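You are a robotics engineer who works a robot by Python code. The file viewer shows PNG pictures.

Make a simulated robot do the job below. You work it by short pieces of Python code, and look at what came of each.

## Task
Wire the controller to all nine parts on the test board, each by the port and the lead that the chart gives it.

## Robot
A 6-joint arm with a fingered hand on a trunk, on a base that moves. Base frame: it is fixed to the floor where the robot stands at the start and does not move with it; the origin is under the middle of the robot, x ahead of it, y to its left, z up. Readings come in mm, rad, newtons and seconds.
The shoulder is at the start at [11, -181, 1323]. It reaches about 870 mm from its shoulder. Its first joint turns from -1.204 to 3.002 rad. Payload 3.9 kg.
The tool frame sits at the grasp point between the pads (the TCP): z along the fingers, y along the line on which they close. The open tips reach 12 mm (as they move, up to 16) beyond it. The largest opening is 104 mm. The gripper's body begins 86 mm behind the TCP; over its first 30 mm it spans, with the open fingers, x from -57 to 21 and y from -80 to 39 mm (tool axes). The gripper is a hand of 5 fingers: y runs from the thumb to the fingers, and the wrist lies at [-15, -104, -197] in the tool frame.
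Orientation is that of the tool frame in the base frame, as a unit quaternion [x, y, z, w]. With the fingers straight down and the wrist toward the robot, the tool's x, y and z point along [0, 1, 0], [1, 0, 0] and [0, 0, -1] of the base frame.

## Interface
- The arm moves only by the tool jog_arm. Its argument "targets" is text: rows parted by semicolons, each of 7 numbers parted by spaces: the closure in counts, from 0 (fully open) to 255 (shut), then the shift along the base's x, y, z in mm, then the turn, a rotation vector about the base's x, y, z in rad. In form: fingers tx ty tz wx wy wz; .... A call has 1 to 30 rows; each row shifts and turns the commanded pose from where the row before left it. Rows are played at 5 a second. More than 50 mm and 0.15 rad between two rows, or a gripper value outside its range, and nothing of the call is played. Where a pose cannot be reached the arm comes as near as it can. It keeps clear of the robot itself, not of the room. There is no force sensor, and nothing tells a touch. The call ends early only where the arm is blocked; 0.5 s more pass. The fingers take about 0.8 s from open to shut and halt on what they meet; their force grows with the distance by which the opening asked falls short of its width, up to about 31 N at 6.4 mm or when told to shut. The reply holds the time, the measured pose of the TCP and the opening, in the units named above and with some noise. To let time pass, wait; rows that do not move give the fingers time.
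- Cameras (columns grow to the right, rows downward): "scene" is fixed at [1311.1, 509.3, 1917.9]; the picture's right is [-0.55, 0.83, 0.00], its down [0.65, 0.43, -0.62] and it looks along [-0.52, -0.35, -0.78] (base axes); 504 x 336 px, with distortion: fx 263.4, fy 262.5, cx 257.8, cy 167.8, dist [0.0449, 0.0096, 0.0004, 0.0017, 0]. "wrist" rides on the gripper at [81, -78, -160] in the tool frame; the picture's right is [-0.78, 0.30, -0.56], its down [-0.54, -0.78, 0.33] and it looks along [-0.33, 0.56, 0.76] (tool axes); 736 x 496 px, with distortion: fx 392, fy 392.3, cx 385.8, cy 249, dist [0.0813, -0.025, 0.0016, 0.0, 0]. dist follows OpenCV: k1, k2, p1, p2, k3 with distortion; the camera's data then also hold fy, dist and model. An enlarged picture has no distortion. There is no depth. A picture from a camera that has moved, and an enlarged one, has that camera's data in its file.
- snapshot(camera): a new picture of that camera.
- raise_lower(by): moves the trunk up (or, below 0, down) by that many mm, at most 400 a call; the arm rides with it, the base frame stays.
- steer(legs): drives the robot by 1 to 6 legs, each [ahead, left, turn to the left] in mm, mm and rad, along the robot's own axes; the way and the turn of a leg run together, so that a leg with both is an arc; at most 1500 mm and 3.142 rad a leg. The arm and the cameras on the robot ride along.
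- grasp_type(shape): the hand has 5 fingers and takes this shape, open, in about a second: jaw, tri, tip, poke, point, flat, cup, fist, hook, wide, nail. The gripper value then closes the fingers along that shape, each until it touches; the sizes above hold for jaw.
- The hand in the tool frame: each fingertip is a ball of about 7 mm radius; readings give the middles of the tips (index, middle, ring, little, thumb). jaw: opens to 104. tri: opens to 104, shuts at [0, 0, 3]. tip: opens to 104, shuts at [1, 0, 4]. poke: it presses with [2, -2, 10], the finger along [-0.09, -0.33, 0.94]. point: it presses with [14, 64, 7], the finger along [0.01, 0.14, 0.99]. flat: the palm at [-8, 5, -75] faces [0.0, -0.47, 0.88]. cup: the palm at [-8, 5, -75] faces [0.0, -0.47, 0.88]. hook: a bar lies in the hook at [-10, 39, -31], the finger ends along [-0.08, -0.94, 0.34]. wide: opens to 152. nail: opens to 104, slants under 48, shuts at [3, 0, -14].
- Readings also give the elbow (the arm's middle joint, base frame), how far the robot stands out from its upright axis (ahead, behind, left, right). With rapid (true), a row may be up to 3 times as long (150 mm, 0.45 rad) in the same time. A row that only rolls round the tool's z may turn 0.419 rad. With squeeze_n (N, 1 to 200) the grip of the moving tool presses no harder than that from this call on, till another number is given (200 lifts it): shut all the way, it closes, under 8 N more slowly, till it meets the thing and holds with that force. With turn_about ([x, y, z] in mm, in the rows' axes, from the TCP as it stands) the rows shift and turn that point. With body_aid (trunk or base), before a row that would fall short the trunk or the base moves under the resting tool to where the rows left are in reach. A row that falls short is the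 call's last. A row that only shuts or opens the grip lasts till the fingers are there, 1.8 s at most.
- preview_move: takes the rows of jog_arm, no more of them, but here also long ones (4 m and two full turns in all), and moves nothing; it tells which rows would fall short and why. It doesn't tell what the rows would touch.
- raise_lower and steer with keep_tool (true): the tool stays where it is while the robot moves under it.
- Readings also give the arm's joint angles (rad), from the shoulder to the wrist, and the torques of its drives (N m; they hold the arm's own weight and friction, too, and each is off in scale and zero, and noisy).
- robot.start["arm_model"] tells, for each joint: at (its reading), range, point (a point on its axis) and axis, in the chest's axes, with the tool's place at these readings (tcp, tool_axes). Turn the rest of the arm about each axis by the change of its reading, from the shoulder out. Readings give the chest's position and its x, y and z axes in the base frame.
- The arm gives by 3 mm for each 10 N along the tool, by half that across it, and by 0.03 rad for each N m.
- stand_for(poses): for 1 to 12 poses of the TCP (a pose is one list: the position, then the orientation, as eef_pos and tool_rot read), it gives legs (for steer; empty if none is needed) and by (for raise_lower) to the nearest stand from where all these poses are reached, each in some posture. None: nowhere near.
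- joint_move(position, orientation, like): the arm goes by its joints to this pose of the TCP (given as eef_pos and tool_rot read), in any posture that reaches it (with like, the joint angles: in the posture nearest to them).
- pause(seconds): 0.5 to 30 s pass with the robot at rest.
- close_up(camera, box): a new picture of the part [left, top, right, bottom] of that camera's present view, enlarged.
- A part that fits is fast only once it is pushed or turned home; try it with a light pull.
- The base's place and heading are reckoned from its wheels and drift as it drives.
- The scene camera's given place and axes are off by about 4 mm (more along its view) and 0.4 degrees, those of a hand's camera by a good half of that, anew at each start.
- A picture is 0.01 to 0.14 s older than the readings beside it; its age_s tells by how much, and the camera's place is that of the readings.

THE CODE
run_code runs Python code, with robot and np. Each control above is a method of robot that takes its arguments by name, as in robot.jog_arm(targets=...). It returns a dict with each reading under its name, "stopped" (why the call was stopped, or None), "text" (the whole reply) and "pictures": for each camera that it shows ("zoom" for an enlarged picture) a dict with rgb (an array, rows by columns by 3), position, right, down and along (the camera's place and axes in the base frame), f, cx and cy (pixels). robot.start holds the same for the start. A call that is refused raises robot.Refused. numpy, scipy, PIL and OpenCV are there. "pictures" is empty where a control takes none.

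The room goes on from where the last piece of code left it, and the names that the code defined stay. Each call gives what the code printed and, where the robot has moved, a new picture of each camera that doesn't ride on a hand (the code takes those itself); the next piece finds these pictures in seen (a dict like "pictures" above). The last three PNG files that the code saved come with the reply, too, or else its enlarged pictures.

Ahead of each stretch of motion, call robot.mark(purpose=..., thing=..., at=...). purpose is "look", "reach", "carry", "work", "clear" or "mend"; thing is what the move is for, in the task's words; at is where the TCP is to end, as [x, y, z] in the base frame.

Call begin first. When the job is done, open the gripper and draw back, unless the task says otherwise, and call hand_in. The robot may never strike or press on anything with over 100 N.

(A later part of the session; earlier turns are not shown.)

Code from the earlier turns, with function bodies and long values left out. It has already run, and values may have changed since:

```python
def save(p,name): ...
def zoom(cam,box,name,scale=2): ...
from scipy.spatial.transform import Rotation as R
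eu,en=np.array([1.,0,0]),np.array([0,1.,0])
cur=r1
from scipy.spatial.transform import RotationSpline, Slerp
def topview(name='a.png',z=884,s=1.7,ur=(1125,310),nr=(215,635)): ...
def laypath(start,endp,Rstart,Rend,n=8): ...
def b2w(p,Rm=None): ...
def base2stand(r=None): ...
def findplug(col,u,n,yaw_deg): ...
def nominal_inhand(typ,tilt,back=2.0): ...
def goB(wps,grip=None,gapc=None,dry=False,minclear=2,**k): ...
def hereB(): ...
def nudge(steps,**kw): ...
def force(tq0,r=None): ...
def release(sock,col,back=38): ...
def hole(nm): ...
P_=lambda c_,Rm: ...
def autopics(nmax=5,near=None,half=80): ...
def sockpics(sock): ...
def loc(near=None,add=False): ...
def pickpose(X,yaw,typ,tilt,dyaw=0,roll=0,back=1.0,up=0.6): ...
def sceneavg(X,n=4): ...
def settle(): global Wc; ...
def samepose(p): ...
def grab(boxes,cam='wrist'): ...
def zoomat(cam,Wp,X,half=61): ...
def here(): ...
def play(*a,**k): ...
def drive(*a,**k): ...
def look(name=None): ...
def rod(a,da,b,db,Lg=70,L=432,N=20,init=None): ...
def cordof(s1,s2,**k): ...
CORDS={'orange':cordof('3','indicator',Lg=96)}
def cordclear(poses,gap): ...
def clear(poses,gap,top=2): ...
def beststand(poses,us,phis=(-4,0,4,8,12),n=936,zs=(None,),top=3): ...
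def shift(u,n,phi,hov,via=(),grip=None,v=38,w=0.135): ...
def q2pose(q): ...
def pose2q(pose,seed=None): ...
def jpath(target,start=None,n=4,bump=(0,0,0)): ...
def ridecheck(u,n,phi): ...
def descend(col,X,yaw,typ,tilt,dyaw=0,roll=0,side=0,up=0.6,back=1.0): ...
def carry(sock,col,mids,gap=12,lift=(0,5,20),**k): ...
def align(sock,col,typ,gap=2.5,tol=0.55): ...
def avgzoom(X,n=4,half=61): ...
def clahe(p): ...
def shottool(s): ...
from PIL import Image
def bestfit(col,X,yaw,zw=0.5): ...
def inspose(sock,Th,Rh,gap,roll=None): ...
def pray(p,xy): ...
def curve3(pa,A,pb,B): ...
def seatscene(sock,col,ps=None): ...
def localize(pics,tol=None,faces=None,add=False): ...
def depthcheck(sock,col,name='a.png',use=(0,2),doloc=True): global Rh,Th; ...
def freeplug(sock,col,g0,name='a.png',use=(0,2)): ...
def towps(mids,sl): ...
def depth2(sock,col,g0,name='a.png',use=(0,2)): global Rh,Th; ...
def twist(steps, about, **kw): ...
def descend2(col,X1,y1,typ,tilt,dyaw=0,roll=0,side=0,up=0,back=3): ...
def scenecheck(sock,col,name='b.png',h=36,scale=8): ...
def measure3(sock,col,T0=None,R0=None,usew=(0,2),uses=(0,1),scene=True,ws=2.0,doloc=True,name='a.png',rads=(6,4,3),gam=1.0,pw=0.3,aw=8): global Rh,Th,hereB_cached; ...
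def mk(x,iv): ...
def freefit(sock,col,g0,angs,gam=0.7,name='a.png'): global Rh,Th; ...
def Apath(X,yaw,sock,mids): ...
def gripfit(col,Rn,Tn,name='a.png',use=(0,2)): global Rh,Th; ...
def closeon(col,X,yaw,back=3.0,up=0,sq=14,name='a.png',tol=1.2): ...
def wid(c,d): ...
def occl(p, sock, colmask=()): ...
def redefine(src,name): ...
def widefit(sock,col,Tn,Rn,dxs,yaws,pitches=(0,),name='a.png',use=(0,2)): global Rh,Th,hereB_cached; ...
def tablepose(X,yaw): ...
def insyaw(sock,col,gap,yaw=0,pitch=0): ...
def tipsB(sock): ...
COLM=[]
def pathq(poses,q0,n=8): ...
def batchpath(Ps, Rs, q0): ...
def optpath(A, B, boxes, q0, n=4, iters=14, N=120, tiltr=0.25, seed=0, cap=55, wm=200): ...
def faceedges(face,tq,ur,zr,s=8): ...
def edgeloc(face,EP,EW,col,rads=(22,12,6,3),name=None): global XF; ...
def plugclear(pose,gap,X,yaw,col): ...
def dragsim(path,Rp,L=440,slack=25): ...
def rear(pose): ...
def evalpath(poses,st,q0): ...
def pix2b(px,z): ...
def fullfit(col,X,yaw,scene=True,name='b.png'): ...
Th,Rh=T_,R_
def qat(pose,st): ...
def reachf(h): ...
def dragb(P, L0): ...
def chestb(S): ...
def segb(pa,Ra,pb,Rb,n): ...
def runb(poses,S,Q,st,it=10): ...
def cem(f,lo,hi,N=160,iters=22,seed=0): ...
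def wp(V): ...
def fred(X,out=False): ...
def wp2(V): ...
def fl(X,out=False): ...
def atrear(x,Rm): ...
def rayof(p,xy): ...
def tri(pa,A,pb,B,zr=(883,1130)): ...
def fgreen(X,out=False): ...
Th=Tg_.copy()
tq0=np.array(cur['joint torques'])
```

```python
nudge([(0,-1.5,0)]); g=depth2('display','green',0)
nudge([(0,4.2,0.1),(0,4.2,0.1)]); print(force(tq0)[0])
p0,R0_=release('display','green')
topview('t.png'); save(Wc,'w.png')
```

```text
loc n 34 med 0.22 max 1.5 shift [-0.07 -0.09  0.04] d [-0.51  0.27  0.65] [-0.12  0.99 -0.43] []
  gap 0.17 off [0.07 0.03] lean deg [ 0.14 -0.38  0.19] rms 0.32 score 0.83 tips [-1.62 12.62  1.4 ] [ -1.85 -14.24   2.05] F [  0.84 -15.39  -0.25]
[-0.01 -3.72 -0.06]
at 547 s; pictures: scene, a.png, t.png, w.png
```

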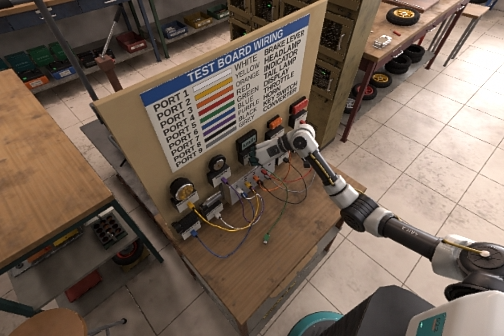

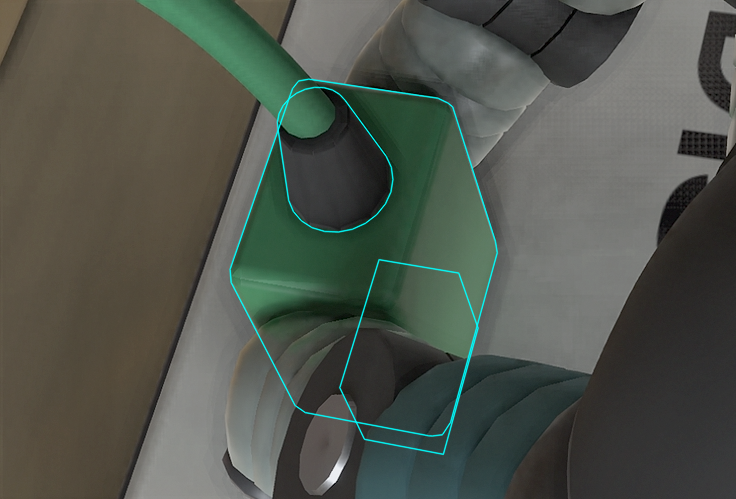

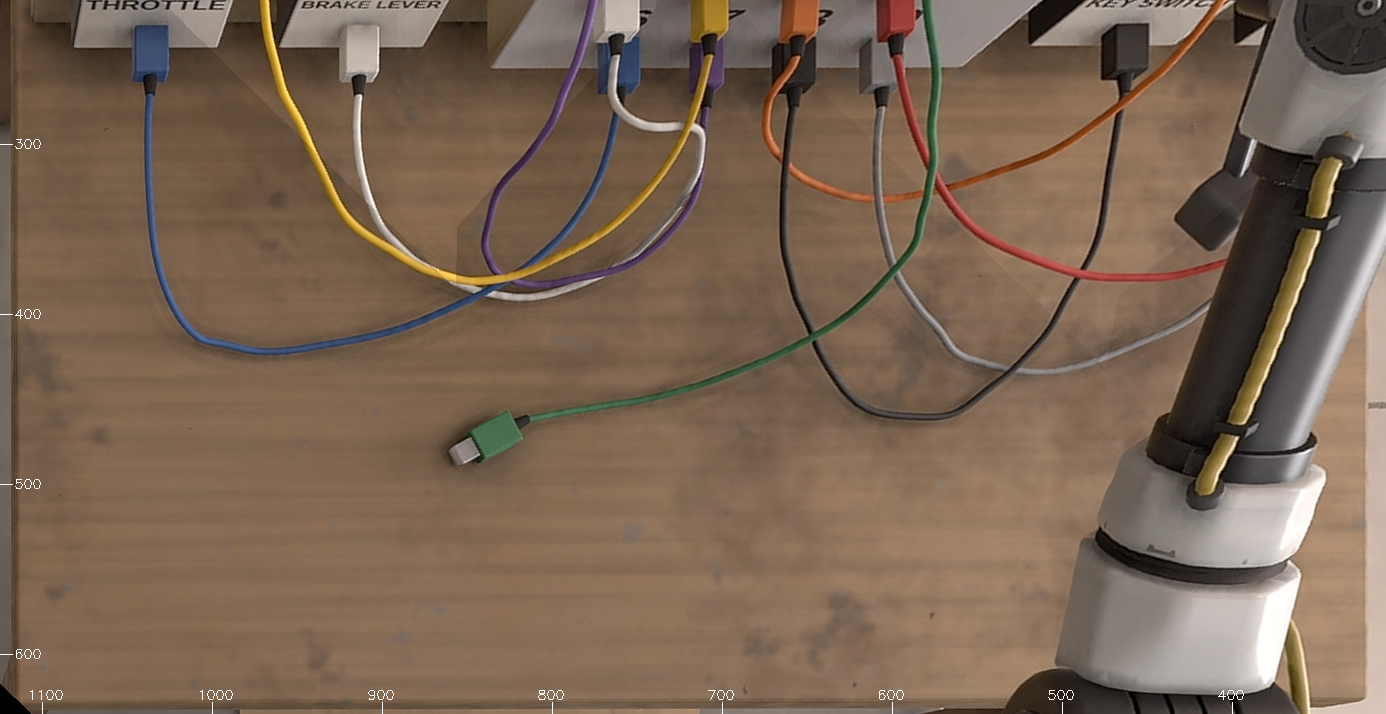

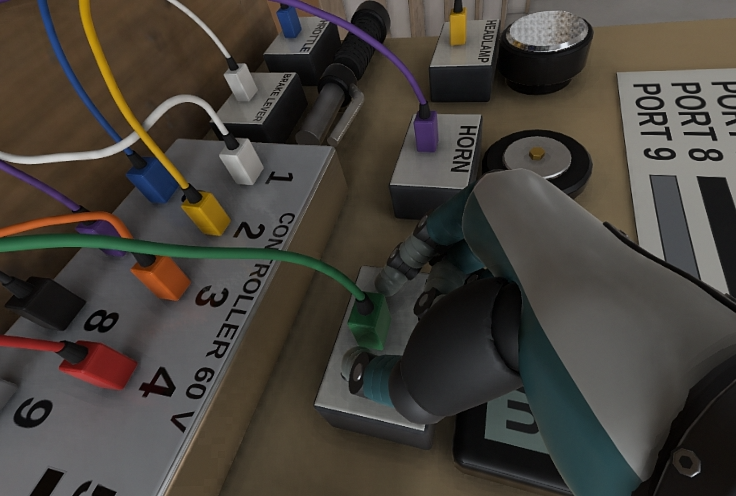

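```python
Xg,yg,c1=findplug('green',836,472,29); Image.fromarray(c1).resize((576,576)).save('a.png')
for Lg in (70,85,100,115):
    C_=rod(hole('tail')+en*36,en,hole('4')+en*36,en,Lg=Lg); print(Lg,np.linalg.norm(CORDS['red'][:,None]-np.vstack([C_,(C_[1:]+C_[:-1])/2])[None],axis=2).min(1).mean().round(1))
CORDS['yellow']=np.array([(1016,298,1125),(1010,335,1095),(995,360,1040),(965,380,985),(920,393,948),(890,398,938),(857,399,935),(820,393,940),(800,387,950),(783,378,965),(767,348,990),(764,310,1008)],float)
tilt=38; pk=pickpose(Xg,yg,'A',tilt,dyaw=-4,back=3.5,up=0.3); T_,R_=nominal_inhand('A',35,3.5); ip=inspose('5',T_,R_,13+13); ipe=inspose('5',T_,R_,0)
print(clear([pk],30),clear([ipe],16,top=4),clear([ipe],30,top=4))
for n in (985,1020,1050):
    print(n,beststand([pk,(pk[0]+[0,0,60],pk[1]),ip,ipe],[870,900,940,980,1020,1060],phis=(-4,0,5,10,14),n=n,top=6))
print(base2stand())
```

```text
green [835.8  472.11] yaw 28.3 rms 0.31
70 30.3
85 16.2
100 7.1
115 13.6
[('table', 'idx', 11.4), ('rel7', 'lit', 87.4)] [('ctrl', 'idx', 8.6), ('plug4', 'th', 11.9), ('rel4', 'th', 15.8), ('display^', 'cam', 32.8)] [('plug4', 'th', 7.7), ('ctrl', 'idx', 8.6), ('rel4', 'th', 11.6), ('display^', 'cam', 32.8)]
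985 [(940, 5, 1322, 0.33, 88), (900, 10, 1322, 0.33, 88), (870, 14, 1322, 0.32, 86), (980, 5, 1322, 0.42, 86), (940, 10, 1322, 0.43, 85), (900, 14, 1322, 0.41, 84)]
1020 [(870, 14, 1322, 0.36, 85), (900, 14, 1322, 0.44, 85), (940, 14, 1322, 0.52, 81), (900, 10, 1322, 0.35, 79), (940, 10, 1322, 0.45, 79), (870, 10, 1322, 0.27, 78)]
1050 [(900, 14, 1322, 0.46, 68), (870, 14, 1322, 0.38, 67), (940, 14, 1322, 0.54, 67), (980, 14, 1322, 0.61, 64), (900, 10, 1322, 0.37, 58), (1020, 14, 1322, 0.66, 58)]
(np.float64(869.3692094524201), np.float64(1022.03728484251), np.float64(0.17009232904114802), 1322.3)
at 547 s; pictures: a.png
```

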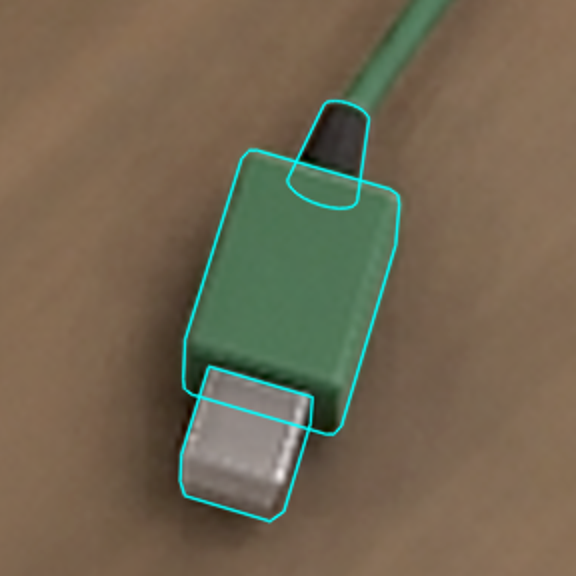

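```python
dirp=np.array([np.cos(yg),np.sin(yg),0]); hd=hole('display')+en*36
init=np.array([hd+(np.array([0,0,0]))]+[(714,325,1112),(708,350,1080),(695,372,1040),(680,392,1000),(670,410,962),(680,428,925),(715,443,900),(765,452,889),tuple(Xg-dirp*23)],float)
tt=np.r_[0,np.cumsum(np.linalg.norm(np.diff(init,axis=0),axis=1))]; print(tt[-1]); init=np.stack([np.interp(np.linspace(0,tt[-1],21),tt,init[:,i]) for i in range(3)],1)
CORDS['green']=init; C_=rod(hd,en,Xg-dirp*23,-dirp,Lg=100,init=init); print(C_[::2].round().astype(int).tolist())
sl=Slerp([0,1],R.from_matrix([pk[1],ip[1]]))
path=[pk,(pk[0]+[0,8,25],pk[1])]+towps([(760,520,985,0.3),(640,480,1025,0.7),(622,400,1025,0.95)],sl)+[ip]
for a,b in zip(path[:-1],path[1:]):
    for p,Rm in laypath(a[0],b[0],a[1],b[1],4)[1:]:
        ax=Rm@R_[:,0]; C_=rod(hd,en,p+Rm@T_-ax*23,-ax,Lg=100,init=C_)
    sv_=dict(CORDS); CORDS.clear(); CORDS['g']=C_[:-2]; cl=cordclear([(p,Rm)],16); CORDS.clear(); CORDS.update(sv_)
    print(p.round(),C_[::3].round().astype(int).tolist(),cl)
p0,R0_=hereB(); w1=(p0+[0,12,18],R0_); w2=(p0+[2,58,38],R0_); Ph=(pk[0]+[4,22,70],pk[1]); Hh=(pk[0]+[0,0,19],pk[1])
mids=optpath(w2,Ph,[((720,800),(420,480),(1100,1170),(0.05,0.6)),((790,860),(490,540),(1000,1080),(0.4,1))],pose2q(w2,np.array(cur['joint angles']))[0],iters=14)
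wps=[w1,w2]+mids+[Hh]; goB(wps,dry=True,gapc=30)
Image.new('RGB',(4,4)).save('z.png')
```

```text
400.2635666505975
[[716, 298, 1125], [708, 336, 1110], [693, 360, 1078], [677, 373, 1040], [664, 380, 999], [660, 386, 957], [672, 396, 918], [701, 409, 891], [738, 425, 882], [777, 442, 885], [816, 461, 888]]
[830. 476. 916.] [[716, 298, 1125], [701, 349, 1094], [677, 371, 1038], [661, 382, 976], [673, 400, 918], [720, 428, 891], [777, 454, 902]] []
[760. 520. 985.] [[716, 298, 1125], [703, 348, 1092], [678, 371, 1036], [652, 394, 981], [637, 440, 942], [655, 498, 942], [703, 526, 970]] []
[ 640.  480. 1025.] [[716, 298, 1125], [711, 351, 1091], [701, 384, 1034], [684, 416, 979], [656, 459, 940], [622, 510, 946], [613, 522, 1001]] []
[ 622.  400. 1025.] [[716, 298, 1125], [725, 353, 1096], [739, 392, 1045], [742, 431, 993], [712, 474, 959], [657, 490, 971], [623, 457, 1010]] []
[ 619.  320. 1012.] [[716, 298, 1125], [726, 356, 1101], [741, 400, 1055], [739, 436, 1002], [698, 451, 960], [644, 427, 965], [621, 377, 997]] []
  margin 0.37 sv 83 travel 1.5 [[760.33, 425.31, 1101.02, 0.32, -0.0, -0.0], [813.51, 490.0, 1000.49, 0.71, -0.0, -0.0]]
20 rows margin 0.37 sv 82 step 0.17 qend [22, 9, 86, 50, -76, -1] [('plugdisplay', 'idx', 3.6), ('reldisplay', 'idx', 9.7)]
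every row is in reach
at 547 s; pictures: scene
```

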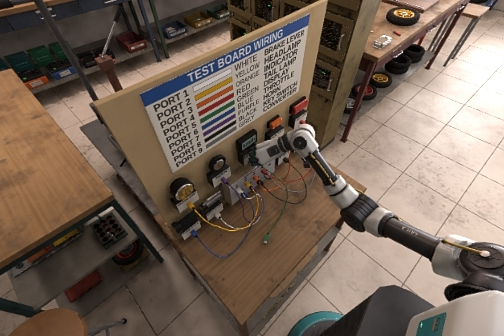

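```python
mids[0]=(mids[0][0]+[0,15,10],mids[0][1]); mids[1]=(mids[1][0]+[4,14,8],mids[1][1]); wps=[w1,w2]+mids+[Hh]
robot.mark(purpose='reach',thing='green lead',at=b2w(pk[0]).tolist())
goB(wps,gapc=30,minclear=-8)
loc(); c=seatscene('display','green'); Image.fromarray(c).save('c.png')
Xf,yf,Rf=fullfit('green',Xg,yg,scene=False); save(Wc,'w.png')
```

```text
20 rows margin 0.36 sv 76 step 0.17 qend [22, 9, 86, 50, -76, -1] [('plugdisplay', 'idx', 3.6), ('reldisplay', 'idx', 9.7)]
  err [1.12 1.65 0.05] [ 3.88 -4.92  8.88] gap 29.3 t 551.3
localize failed
  scene seat display green gap -0.2 score 36
  plug [835.56 471.73 890.79] yaw,pitch,roll [28.21 -0.1   0.34] off [0. 0. 0.] rms 0.20
at 551 s; pictures: scene, c.png, b.png, w.png
```

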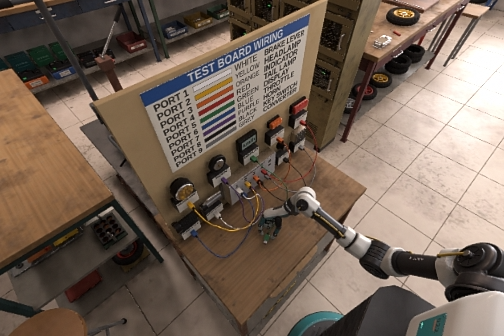

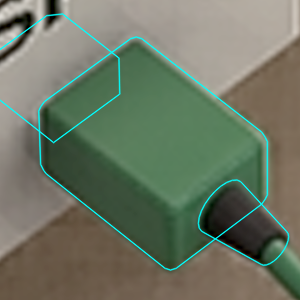

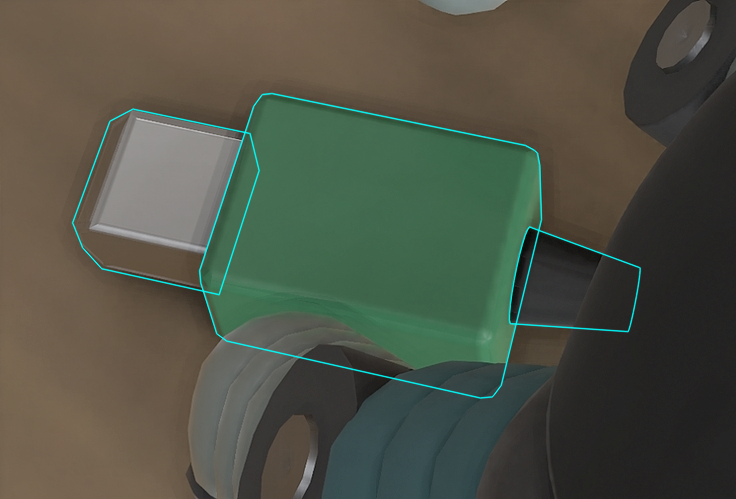

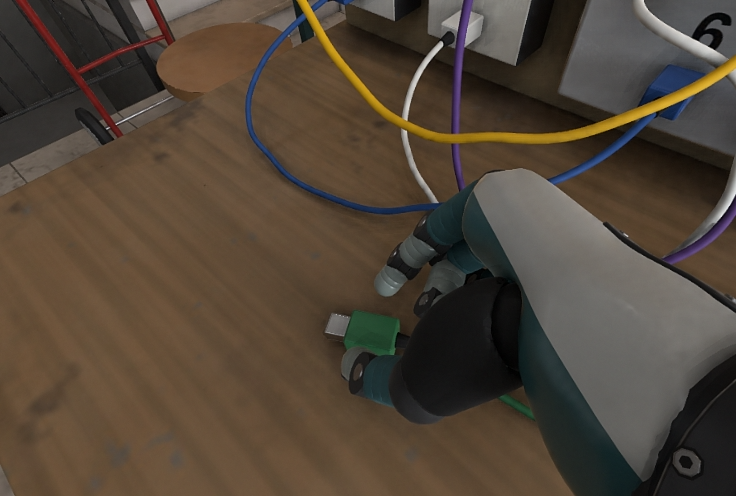

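```python
Xg,yg=descend2('green',Xf-[0.2,0.6,1.3],yf,'A',38,dyaw=-1,side=0.3,up=0.3,back=4); save(Wc,'w.png')
```

```text
2 rows margin 0.37 sv 86 step 0.07 qend [23, 9, 80, 52, -75, -6] [('table', 'idx', 12.5), ('rel7', 'lit', 82.3)]
  err [-1.06 -1.13  2.54] [-2.81  1.04 -3.98] gap 29.8 t 552.1
  plug [835.05 470.   890.93] yaw 28.1 rms 0.26
  tips in plug frame [ -5.51 -21.76   0.2 ] [-5.31 23.15  1.26]
at 552 s; pictures: scene, b.png, w.png
```

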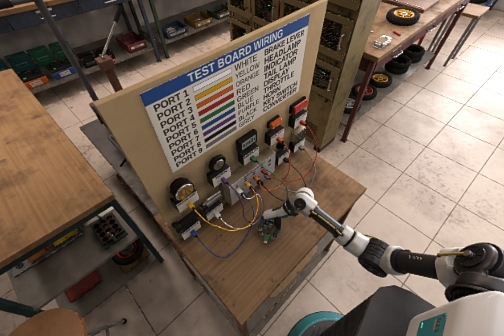

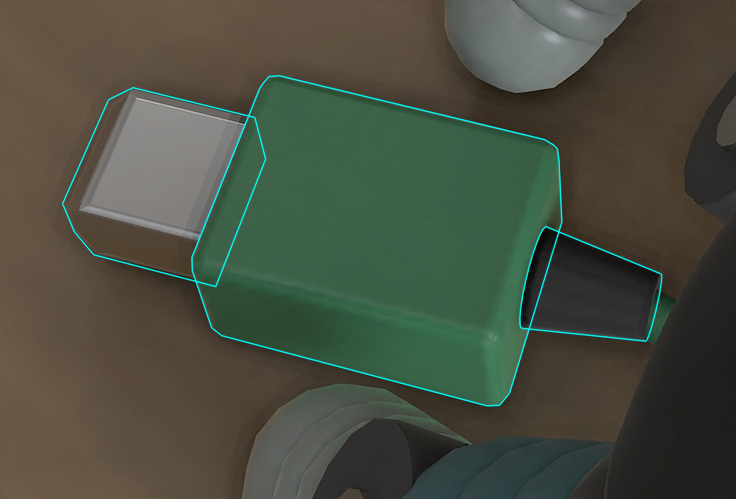

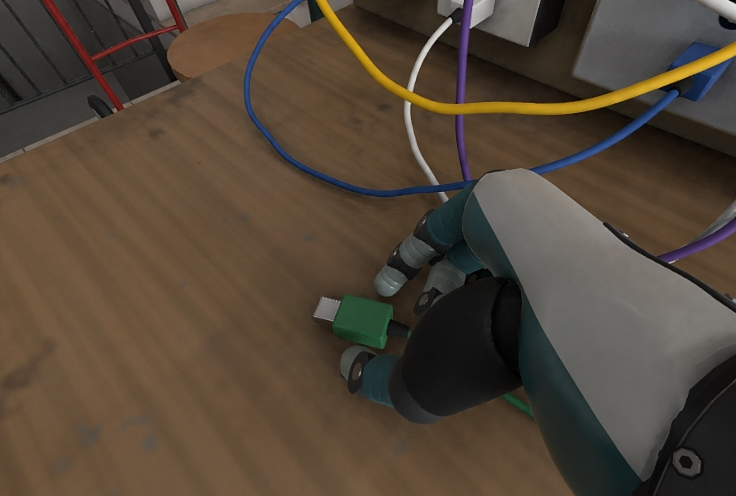

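```python
closeon('green',Xg,yg,back=4.6,up=0.3,sq=14,name='a.png'); Tg_=Th.copy()
CORDS['green']=init[:9]
p0,R0_=hereB(); ip=inspose('5',Th,Rh,13+14); A_=(p0+[0,10,24],R0_); B_=(ip[0]+[2,30,6],ip[1])
mids=optpath(A_,B_,[((740,790),(510,550),(965,1000),(0.1,0.6)),((628,660),(460,500),(1015,1040),(0.6,1))],pose2q(A_,np.array(cur['joint angles']))[0])
wps=[A_]+mids+[ip]; goB(wps,gapc=16,v=32,w=0.125,dry=True)
```

```text
[0.8, 14.3, 3.6] [1.1, -13.6, 1.9] 18.1
  in hand [4.1  1.09 6.61] dev deg [ 1.44  0.18 -2.87] rms 0.34 score 0.83 tips [ -4.05 -13.33   0.7 ] [-5.71 14.57  1.46]
  margin 0.27 sv 79 travel 2.2 [[756.42, 510.96, 970.6, 0.29, -0.0, 0.0], [646.71, 460.07, 1015.0, 0.63, 0.0, 0.0]]
20 rows margin 0.26 sv 76 step 0.18 qend [37, 2, 64, -43, -74, 112] [('table', 'idx', 19.8), ('rel4', 'th', 21.1)]
every row is in reach
at 553 s; pictures: scene, a.png
```

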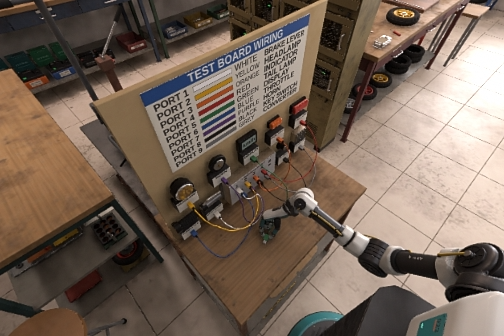

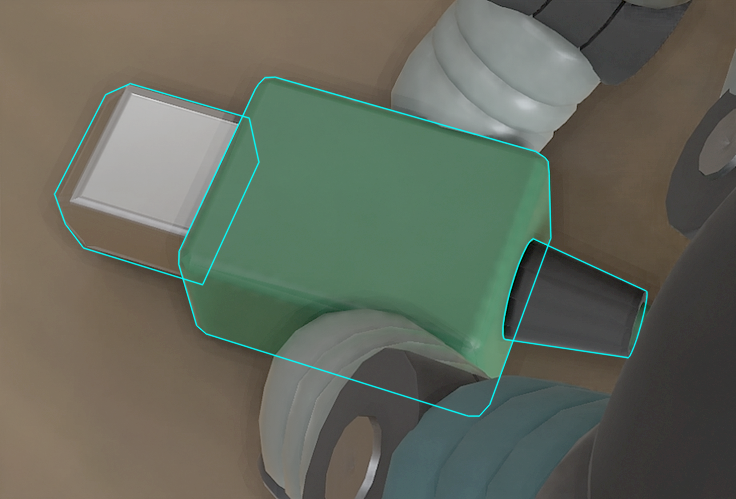

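```python
mids[1]=(mids[1][0]+[-2,8,14],mids[1][1]); mids[2]=(mids[2][0]+[2,6,10],mids[2][1]); wps=[A_]+mids+[ip]
robot.mark(purpose='carry',thing='green lead to port 5',at=b2w(inspose('5',Th,Rh,0)[0]).tolist())
goB(wps,gapc=16,v=32,w=0.125)
e,a=measure3('5','green',scene=False); save(Wc,'w.png'); print(cur['fingertips'][0],cur['fingertips'][4]); zoom('scene',[225,125,335,225],'z.png',2)
```

```text
20 rows margin 0.25 sv 71 step 0.18 qend [37, 2, 64, -43, -74, 112] [('table', 'idx', 19.9), ('rel4', 'th', 21.1)]
  err [-0.56 -0.49 -3.35] [ 4.98 -3.5  -4.69] gap 15.3 t 557.8
  loc n 24 med 0.22 max 1.6 shift [ 1.88  1.72 -1.97] d [ 0.37 -0.23  0.42] [0.13 0.49 0.17] ['5']
  in hand [3.17 0.93 7.57] axis [ 0.79 -0.02  0.61] score 0.81 [(0.37, 148)] tips [ -4.5  -13.3    1.76] [-4.81 15.71  0.84]
  tip-hole (u,n,z) [ 2.71 14.92 -6.43] angles about (u,n,z) deg [-0.53  1.14  2.41]
[0.8, 14.3, 3.6] [-0.3, -14.7, 3.8]
at 558 s; pictures: scene, a.png, w.png, z.png
```

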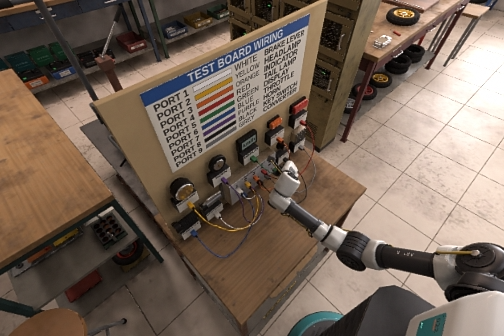

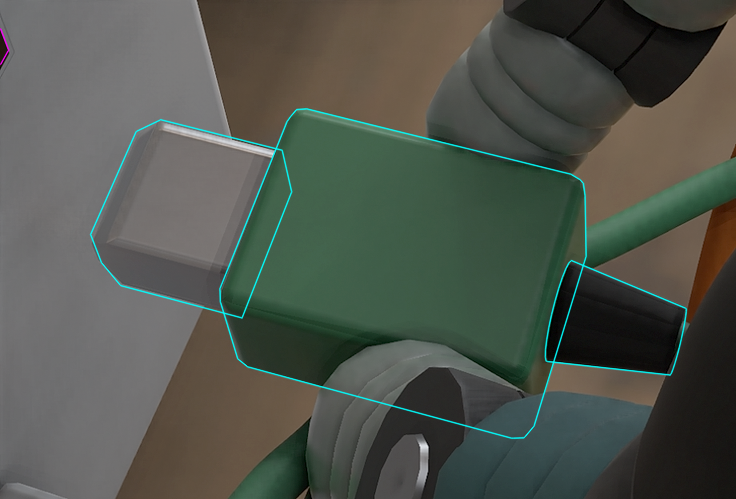

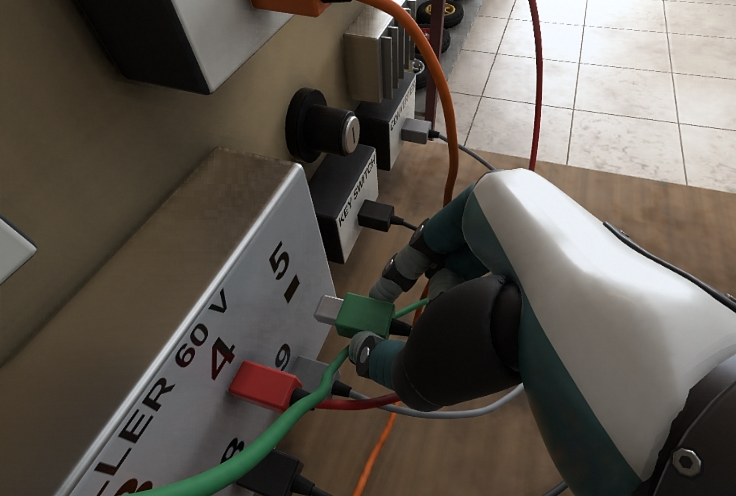

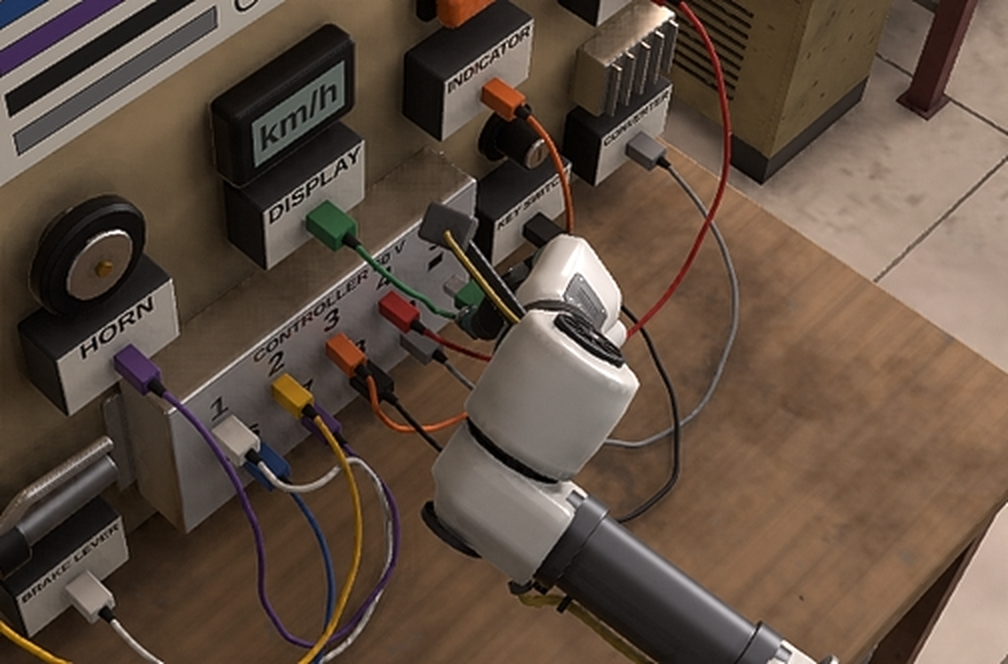

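```python
robot.mark(purpose='work',thing='green lead into port 5',at=b2w(inspose('5',Th,Rh,0)[0]).tolist())
CORDS.pop('green',None)
t_=insyaw('5','green',3,-1.5)
goB([(t_[0]+[0,6,-0.5],t_[1]),t_],gapc=16,v=7,w=0.04)
COLM_=COLM; e,a=measure3('5','green',scene=False); save(Wc,'w.png'); print(cur['fingertips'][0],cur['fingertips'][4]); scenecheck('5','green')
```

```text
5 rows margin 0.30 sv 84 step 0.04 qend [42, 2, 57, -44, -76, 116] [('rel4', 'th', 15.4), ('plug4', 'th', 16.7)]
  err [-1.11 -2.95  0.29] [-1.33  2.26  1.02] gap 15.2 t 559.8
  loc n 25 med 0.21 max 1.3 shift [1.38 1.   0.06] d [1.57 0.75 0.49] [0.94 0.06 0.03] []
  in hand [3.13 0.96 7.59] axis [ 0.8  -0.02  0.61] score 0.83 [(0.33, 147)] tips [ -4.55 -13.25   1.71] [-4.69 15.76  1.  ]
  tip-hole (u,n,z) [0.49 1.2  0.31] angles about (u,n,z) deg [-0.1   0.51 -1.1 ]
[0.8, 14.3, 3.6] [-0.3, -14.7, 3.8]
at 560 s; pictures: scene, a.png, w.png, b.png
```

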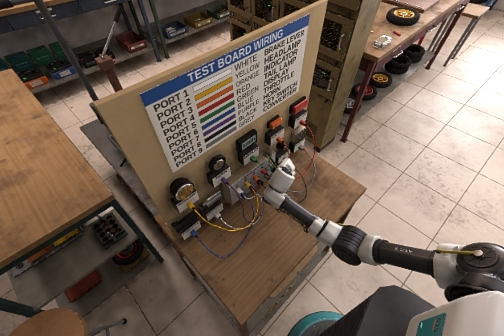

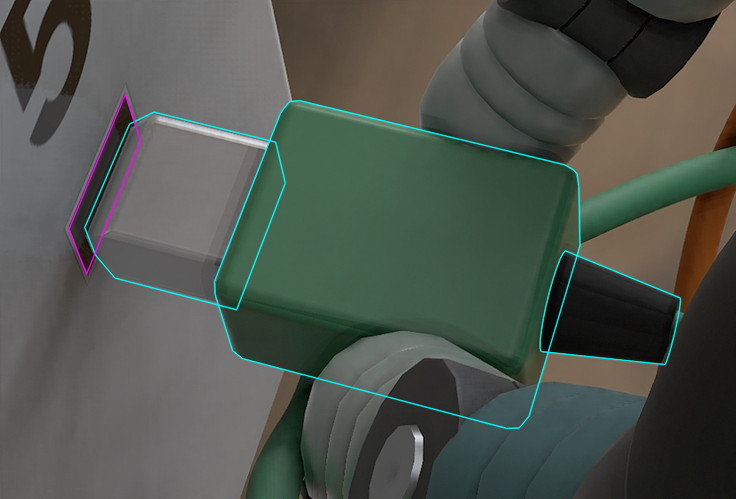

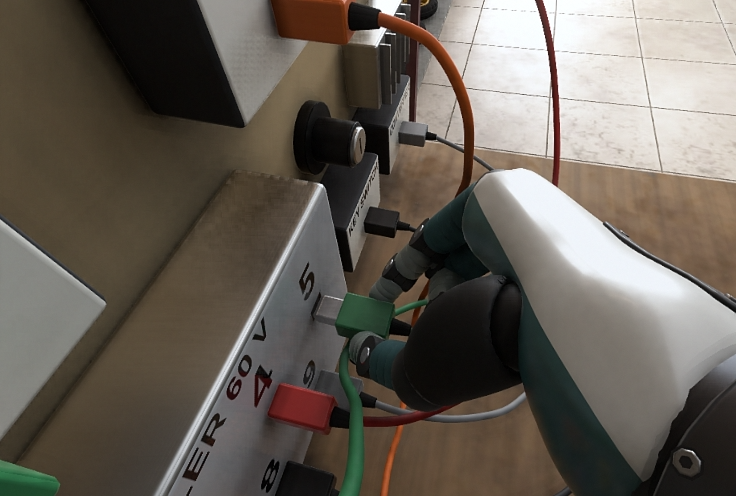

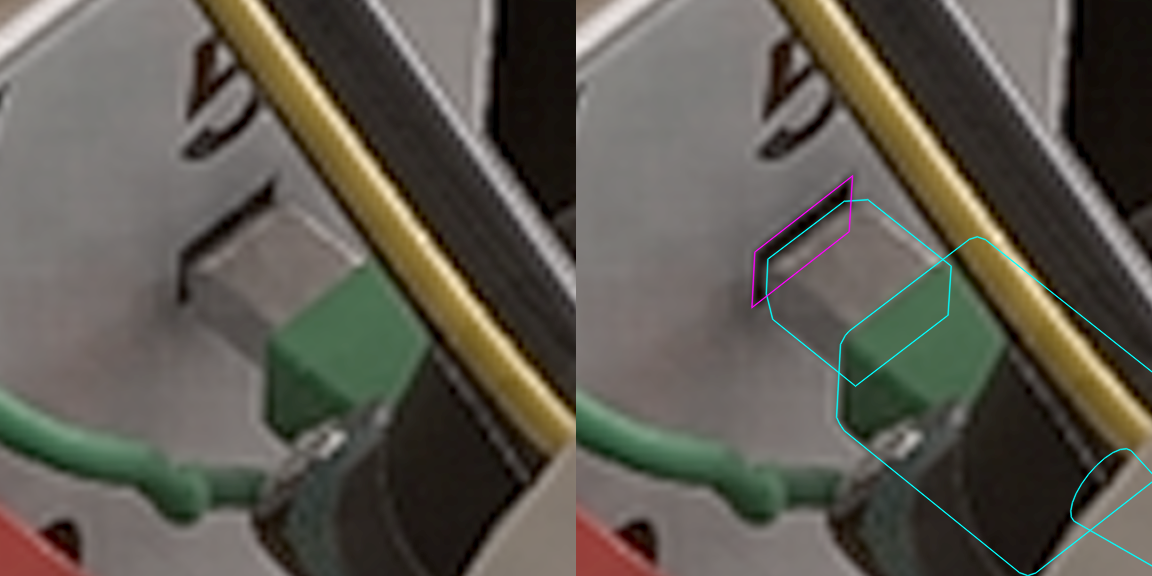

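```python
tq0=np.array(cur['joint torques'])
nudge([(-0.2,-1.4,-0.15),(0,-1.4,0),(0,-1.5,0)])
e,a=measure3('5','green',scene=False); tipsB('5'); print(cur['fingertips'][0],cur['fingertips'][4]); scenecheck('5','green')
```

```text
loc n 24 med 0.29 max 1.4 shift [-1.47 -0.75 -1.5 ] d [ 0.09  0.   -1.01] [-0.57 -0.88  0.8 ] []
  in hand [2.66 0.93 7.62] axis [ 0.79 -0.05  0.61] score 0.81 [(0.34, 153)] tips [ -4.55 -13.2    1.85] [-4.53 16.14  1.23]
  tip-hole (u,n,z) [ 0.19 -2.04 -0.13] angles about (u,n,z) deg [0.32 1.05 0.39]
  tips rel. hole [array([-13.2,  28.4,   2.1]), array([16.1, 28.6,  1. ])] TCP [ 1.2 30.7  4.4] F [-0.44 -1.66 -0.23]
[0.8, 14.3, 3.6] [-0.9, -15.0, 3.6]
at 561 s; pictures: scene, a.png, b.png
```

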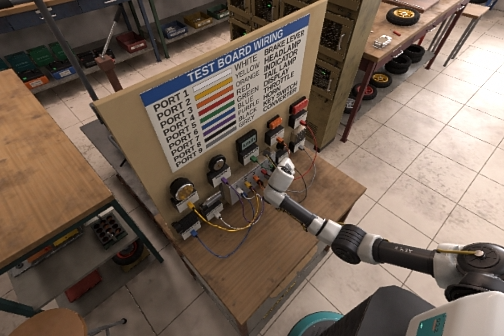

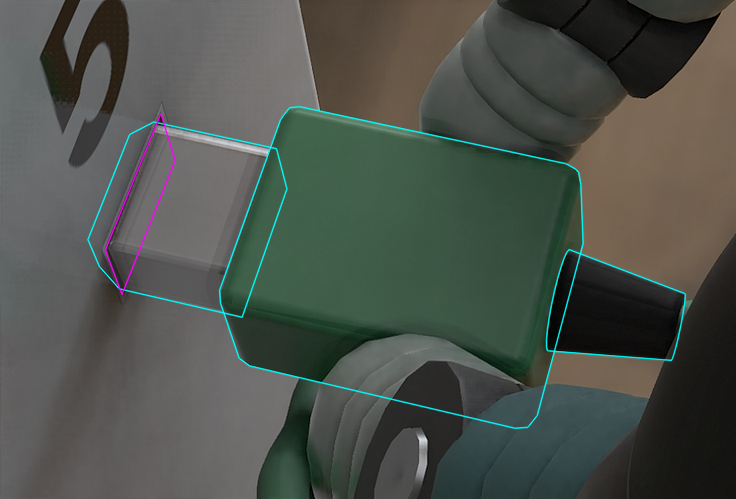

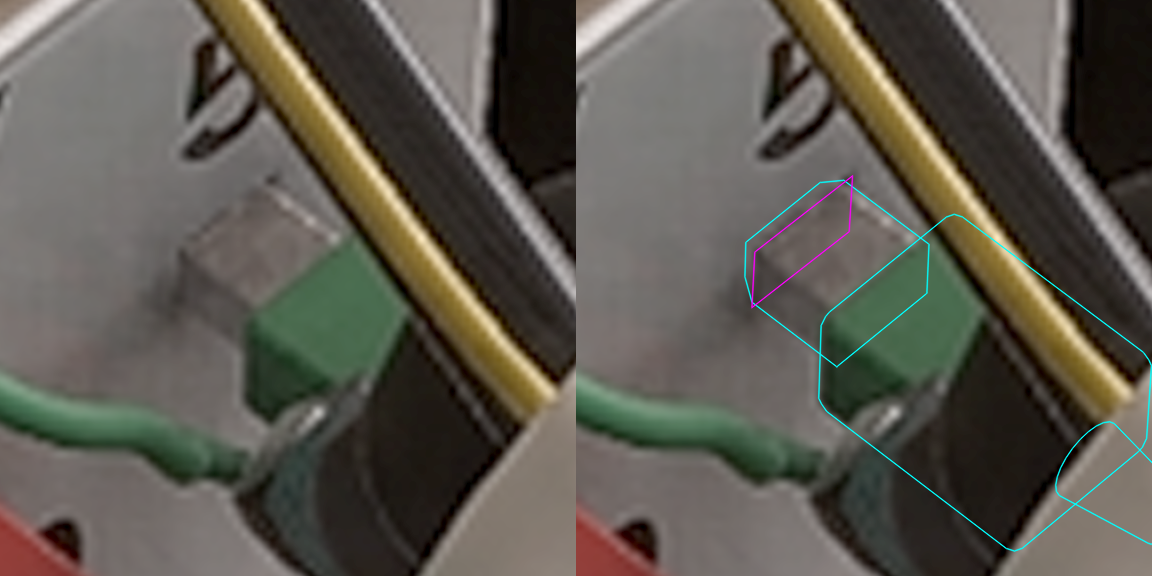

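```python
nudge([(0.55,-2,-0.15)]*3)
g=depth2('5','green',7); tipsB('5'); print(cur['fingertips'][0],cur['fingertips'][4])
```

```text
loc n 23 med 0.23 max 1.2 shift [-0.91 -0.54  1.1 ] d [-0.78 -0.51  0.11] [ 0.11 -1.81  0.15] []
  gap 6.59 off [ 0.05 -0.  ] lean deg [1.61 0.2  0.37] rms 0.32 score 0.82 tips [ -2.96 -12.12   1.21] [-5.18 15.22  1.63] F [ 1.12 -4.45 -0.31]
  tips rel. hole [array([-12.2,  22.4,   1.9]), array([15.1, 24.8,  2.3])] TCP [ 2.3 25.5  4.6] F [ 1.12 -4.45 -0.31]
[1.2, 14.3, 4.5] [-1.3, -12.9, 1.9]
at 562 s; pictures: scene, a.png
```

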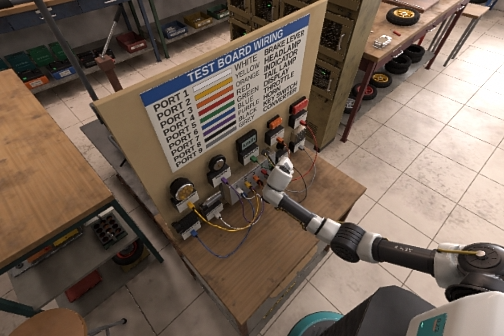

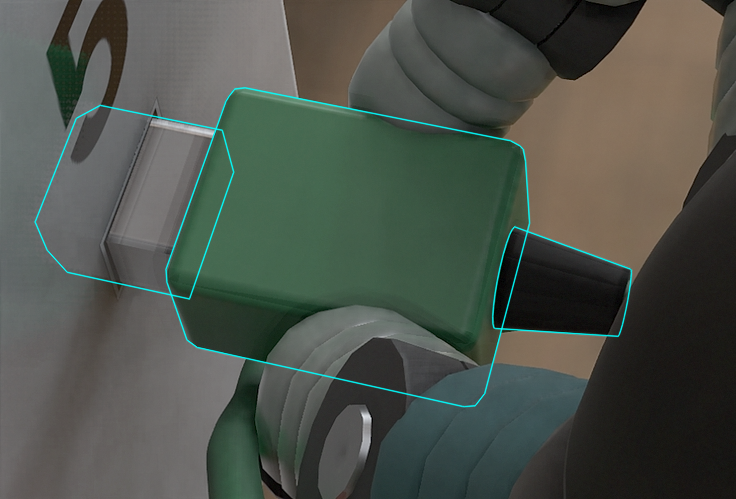

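```python
nudge([(0.45,-1.75,-0.35),(0.4,-1.75,-0.2),(0.4,-1.75,-0.1),(0.35,-1.75,-0.1)])
g=depth2('5','green',3); tipsB('5'); print(cur['fingertips'][0],cur['fingertips'][4]); save(Wc,'w.png')
```

```text
loc n 24 med 0.23 max 4.9 shift [0.15 0.06 0.62] d [-0.59 -0.43  0.73] [ 0.74 -1.15 -1.35] []
  gap 5.00 off [-0.07 -0.04] lean deg [0.59 0.93 1.38] rms 0.30 score 0.78 tips [ -2.57 -12.44   1.18] [-4.53 15.07  1.29] F [  3.3  -12.47  -1.42]
  tips rel. hole [array([-13. ,  20.3,   1.6]), array([14.5, 22.9,  1.2])] TCP [ 2.4 22.7  4. ] F [  3.3  -12.47  -1.42]
[1.0, 15.2, 4.0] [-2.2, -12.1, 1.7]
at 563 s; pictures: scene, a.png, w.png
```

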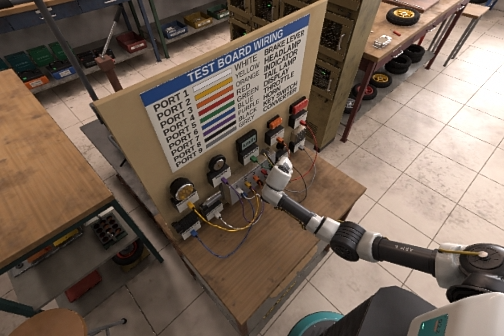

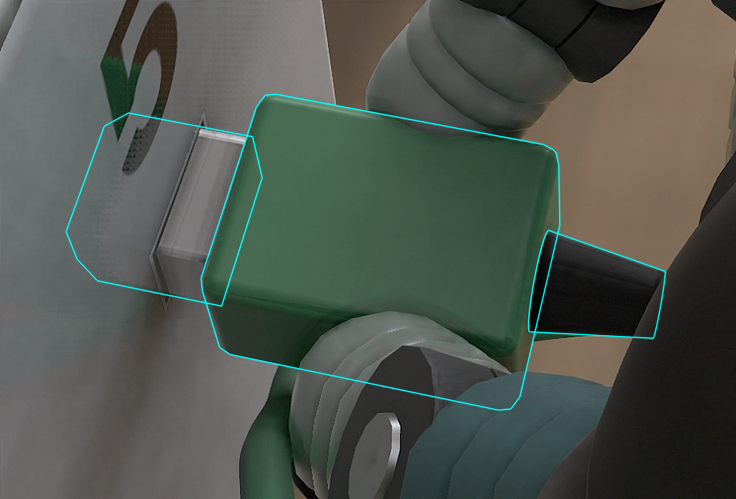

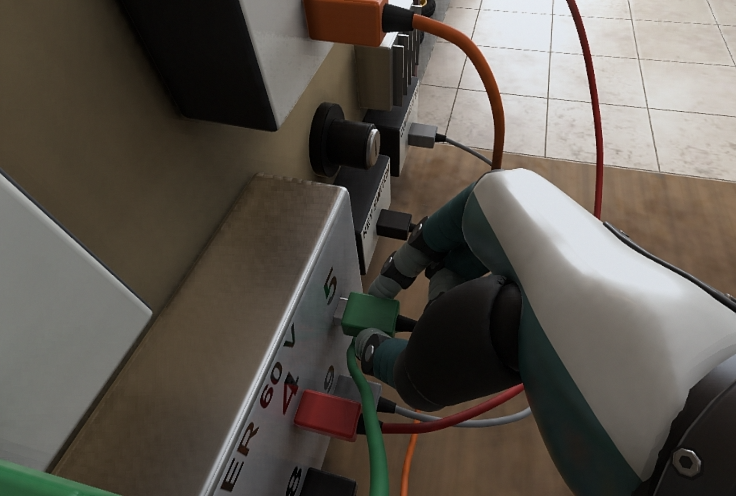

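```python
nudge([(0.6,-1.7,-0.05),(0.45,-1.7,-0.05),(0.2,-1.7,-0.05)])
g=depth2('5','green',1); tipsB('5'); print(cur['fingertips'][0],cur['fingertips'][4])
```

```text
loc n 20 med 0.22 max 6.8 shift [ 1.33 -0.15 -1.38] d [ 0.69 -0.55 -0.65] [ 0.68  0.83 -0.01] []
  gap 4.30 off [-0.05 -0.02] lean deg [0.22 1.13 0.93] rms 0.26 score 0.72 tips [ -0.44 -12.24   2.68] [-4.33 14.2   0.99] F [  3.5  -16.62  -1.86]
  tips rel. hole [array([-12.5,  17.5,   3. ]), array([13.8, 21.9,  0.8])] TCP [ 3.6 19.3  4.8] F [  3.5  -16.62  -1.86]
[0.9, 16.0, 3.1] [-4.8, -10.1, 1.3]
at 564 s; pictures: scene, a.png
```

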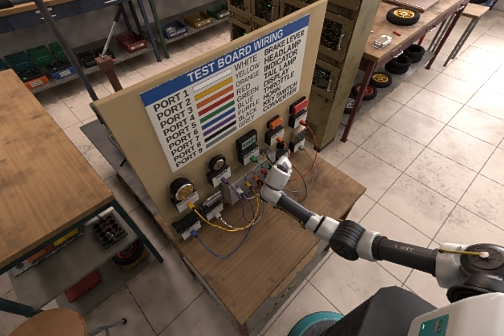

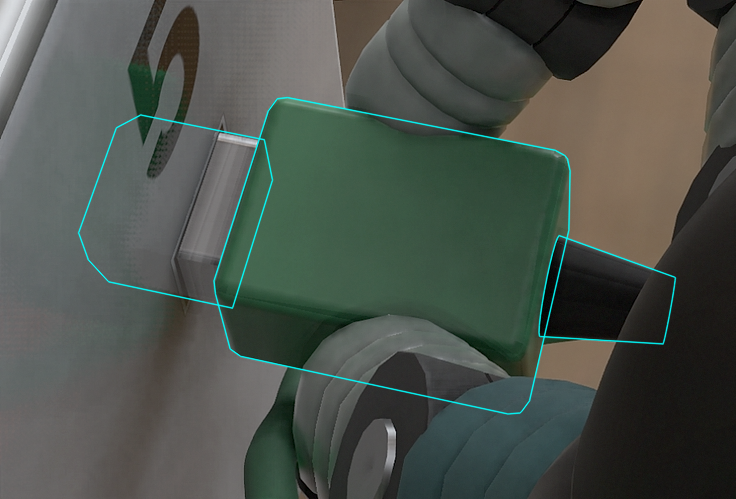

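```python
twist([(0.1,-0.5,0.05,0,0,-1.6),(0.1,-1.0,0,0,0,-1.4),(0.1,-1.0,0,0,0,0)],hole('5')+en*19)
g=depth2('5','green',1); tipsB('5'); print(cur['fingertips'][0],cur['fingertips'][4])
```

```text
loc n 19 med 0.23 max 1.6 shift [-1.12  0.39  0.73] d [-0.45 -0.14  0.09] [0.19 0.43 0.47] []
  gap 1.94 off [ 0.06 -0.06] lean deg [ 0.24  0.86 -0.17] rms 0.24 score 0.65 tips [  2.22 -12.17   3.28] [-2.39 14.42  1.55] F [  3.98 -13.7   -1.63]
  tips rel. hole [array([-12. ,  12.7,   3.4]), array([14.6, 17.3,  1.3])] TCP [ 4.3 15.1  4.6] F [  3.98 -13.7   -1.63]
[2.4, 16.0, 3.4] [-4.5, -10.0, 0.6]
at 565 s; pictures: scene, a.png
```

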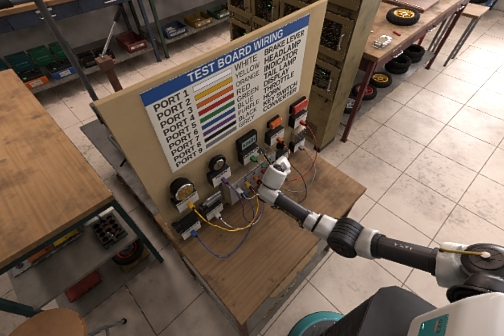

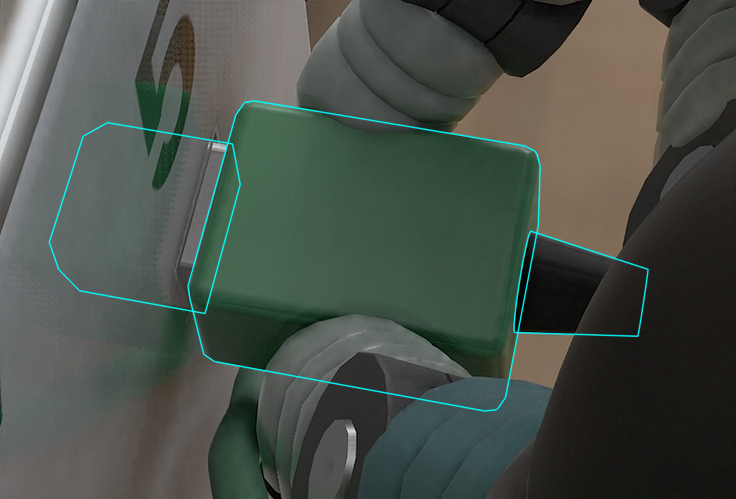

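```python
nudge([(-0.2,-1.5,0),(-0.1,-1.5,0)])
g=depth2('5','green',0); tipsB('5'); print(cur['fingertips'][0],cur['fingertips'][4])
```

```text
loc n 14 med 0.21 max 14.5 shift [1.58 0.85 0.15] d [1.08 0.68 0.24] [ 0.41  0.74 -1.06] []
  gap 0.03 off [ 0.18 -0.12] lean deg [ 0.33  1.13 -0.17] rms 0.28 score 0.68 tips [  2.24 -12.26   3.09] [-2.39 14.33  1.46] F [  3.99 -14.02  -1.22]
  tips rel. hole [array([-12. ,  10.8,   3.3]), array([14.6, 15.4,  1.1])] TCP [ 4.3 13.2  4.4] F [  3.99 -14.02  -1.22]
[2.4, 16.0, 3.4] [-4.5, -10.0, 0.6]
at 566 s; pictures: scene, a.png
```

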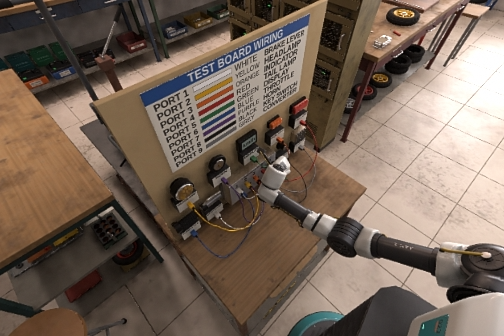

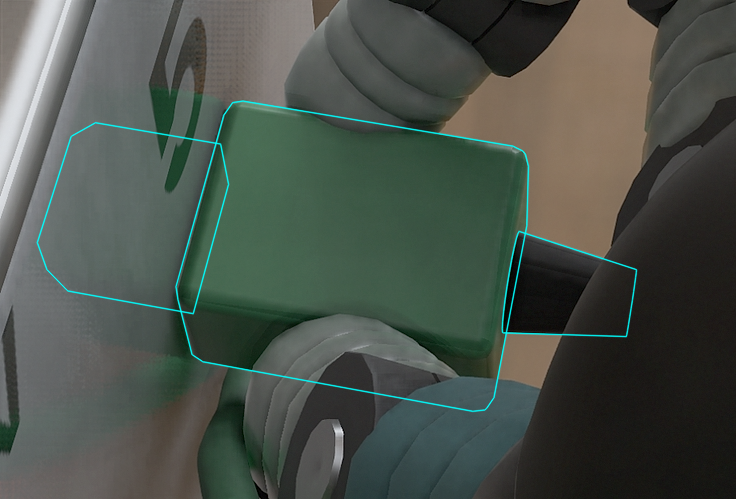

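```python
nudge([(-1.8,4.5,0.3),(-1.8,4.2,0.3)]); print(force(tq0)[0])
p0,R0_=release('5','green')
g=depth2('5','green',0); tipsB('5'); save(Wc,'w.png'); zoom('scene',[235,135,325,215],'z.png',2)
```

```text
[ 1.35  0.73 -0.7 ]
  loc n 22 med 0.24 max 2.0 shift [-0.77 -0.87  0.35] d [ 0.31 -0.18  0.59] [ 1.16 -1.93 -0.44] []
  gap 0.05 off [ 0.19 -0.04] lean deg [ 0.08  1.15 -0.21] rms 0.23 score 0.83 tips [ -1.24 -19.72  -1.04] [ 2.13 26.33  1.09] F [0.32 0.36 0.54]
  tips rel. hole [array([-19.5,  14.4,  -0.7]), array([26.6, 10.8,  0.5])] TCP [ 3.3 15.4  3.2] F [0.32 0.36 0.54]
at 568 s; pictures: scene, a.png, w.png, z.png
```

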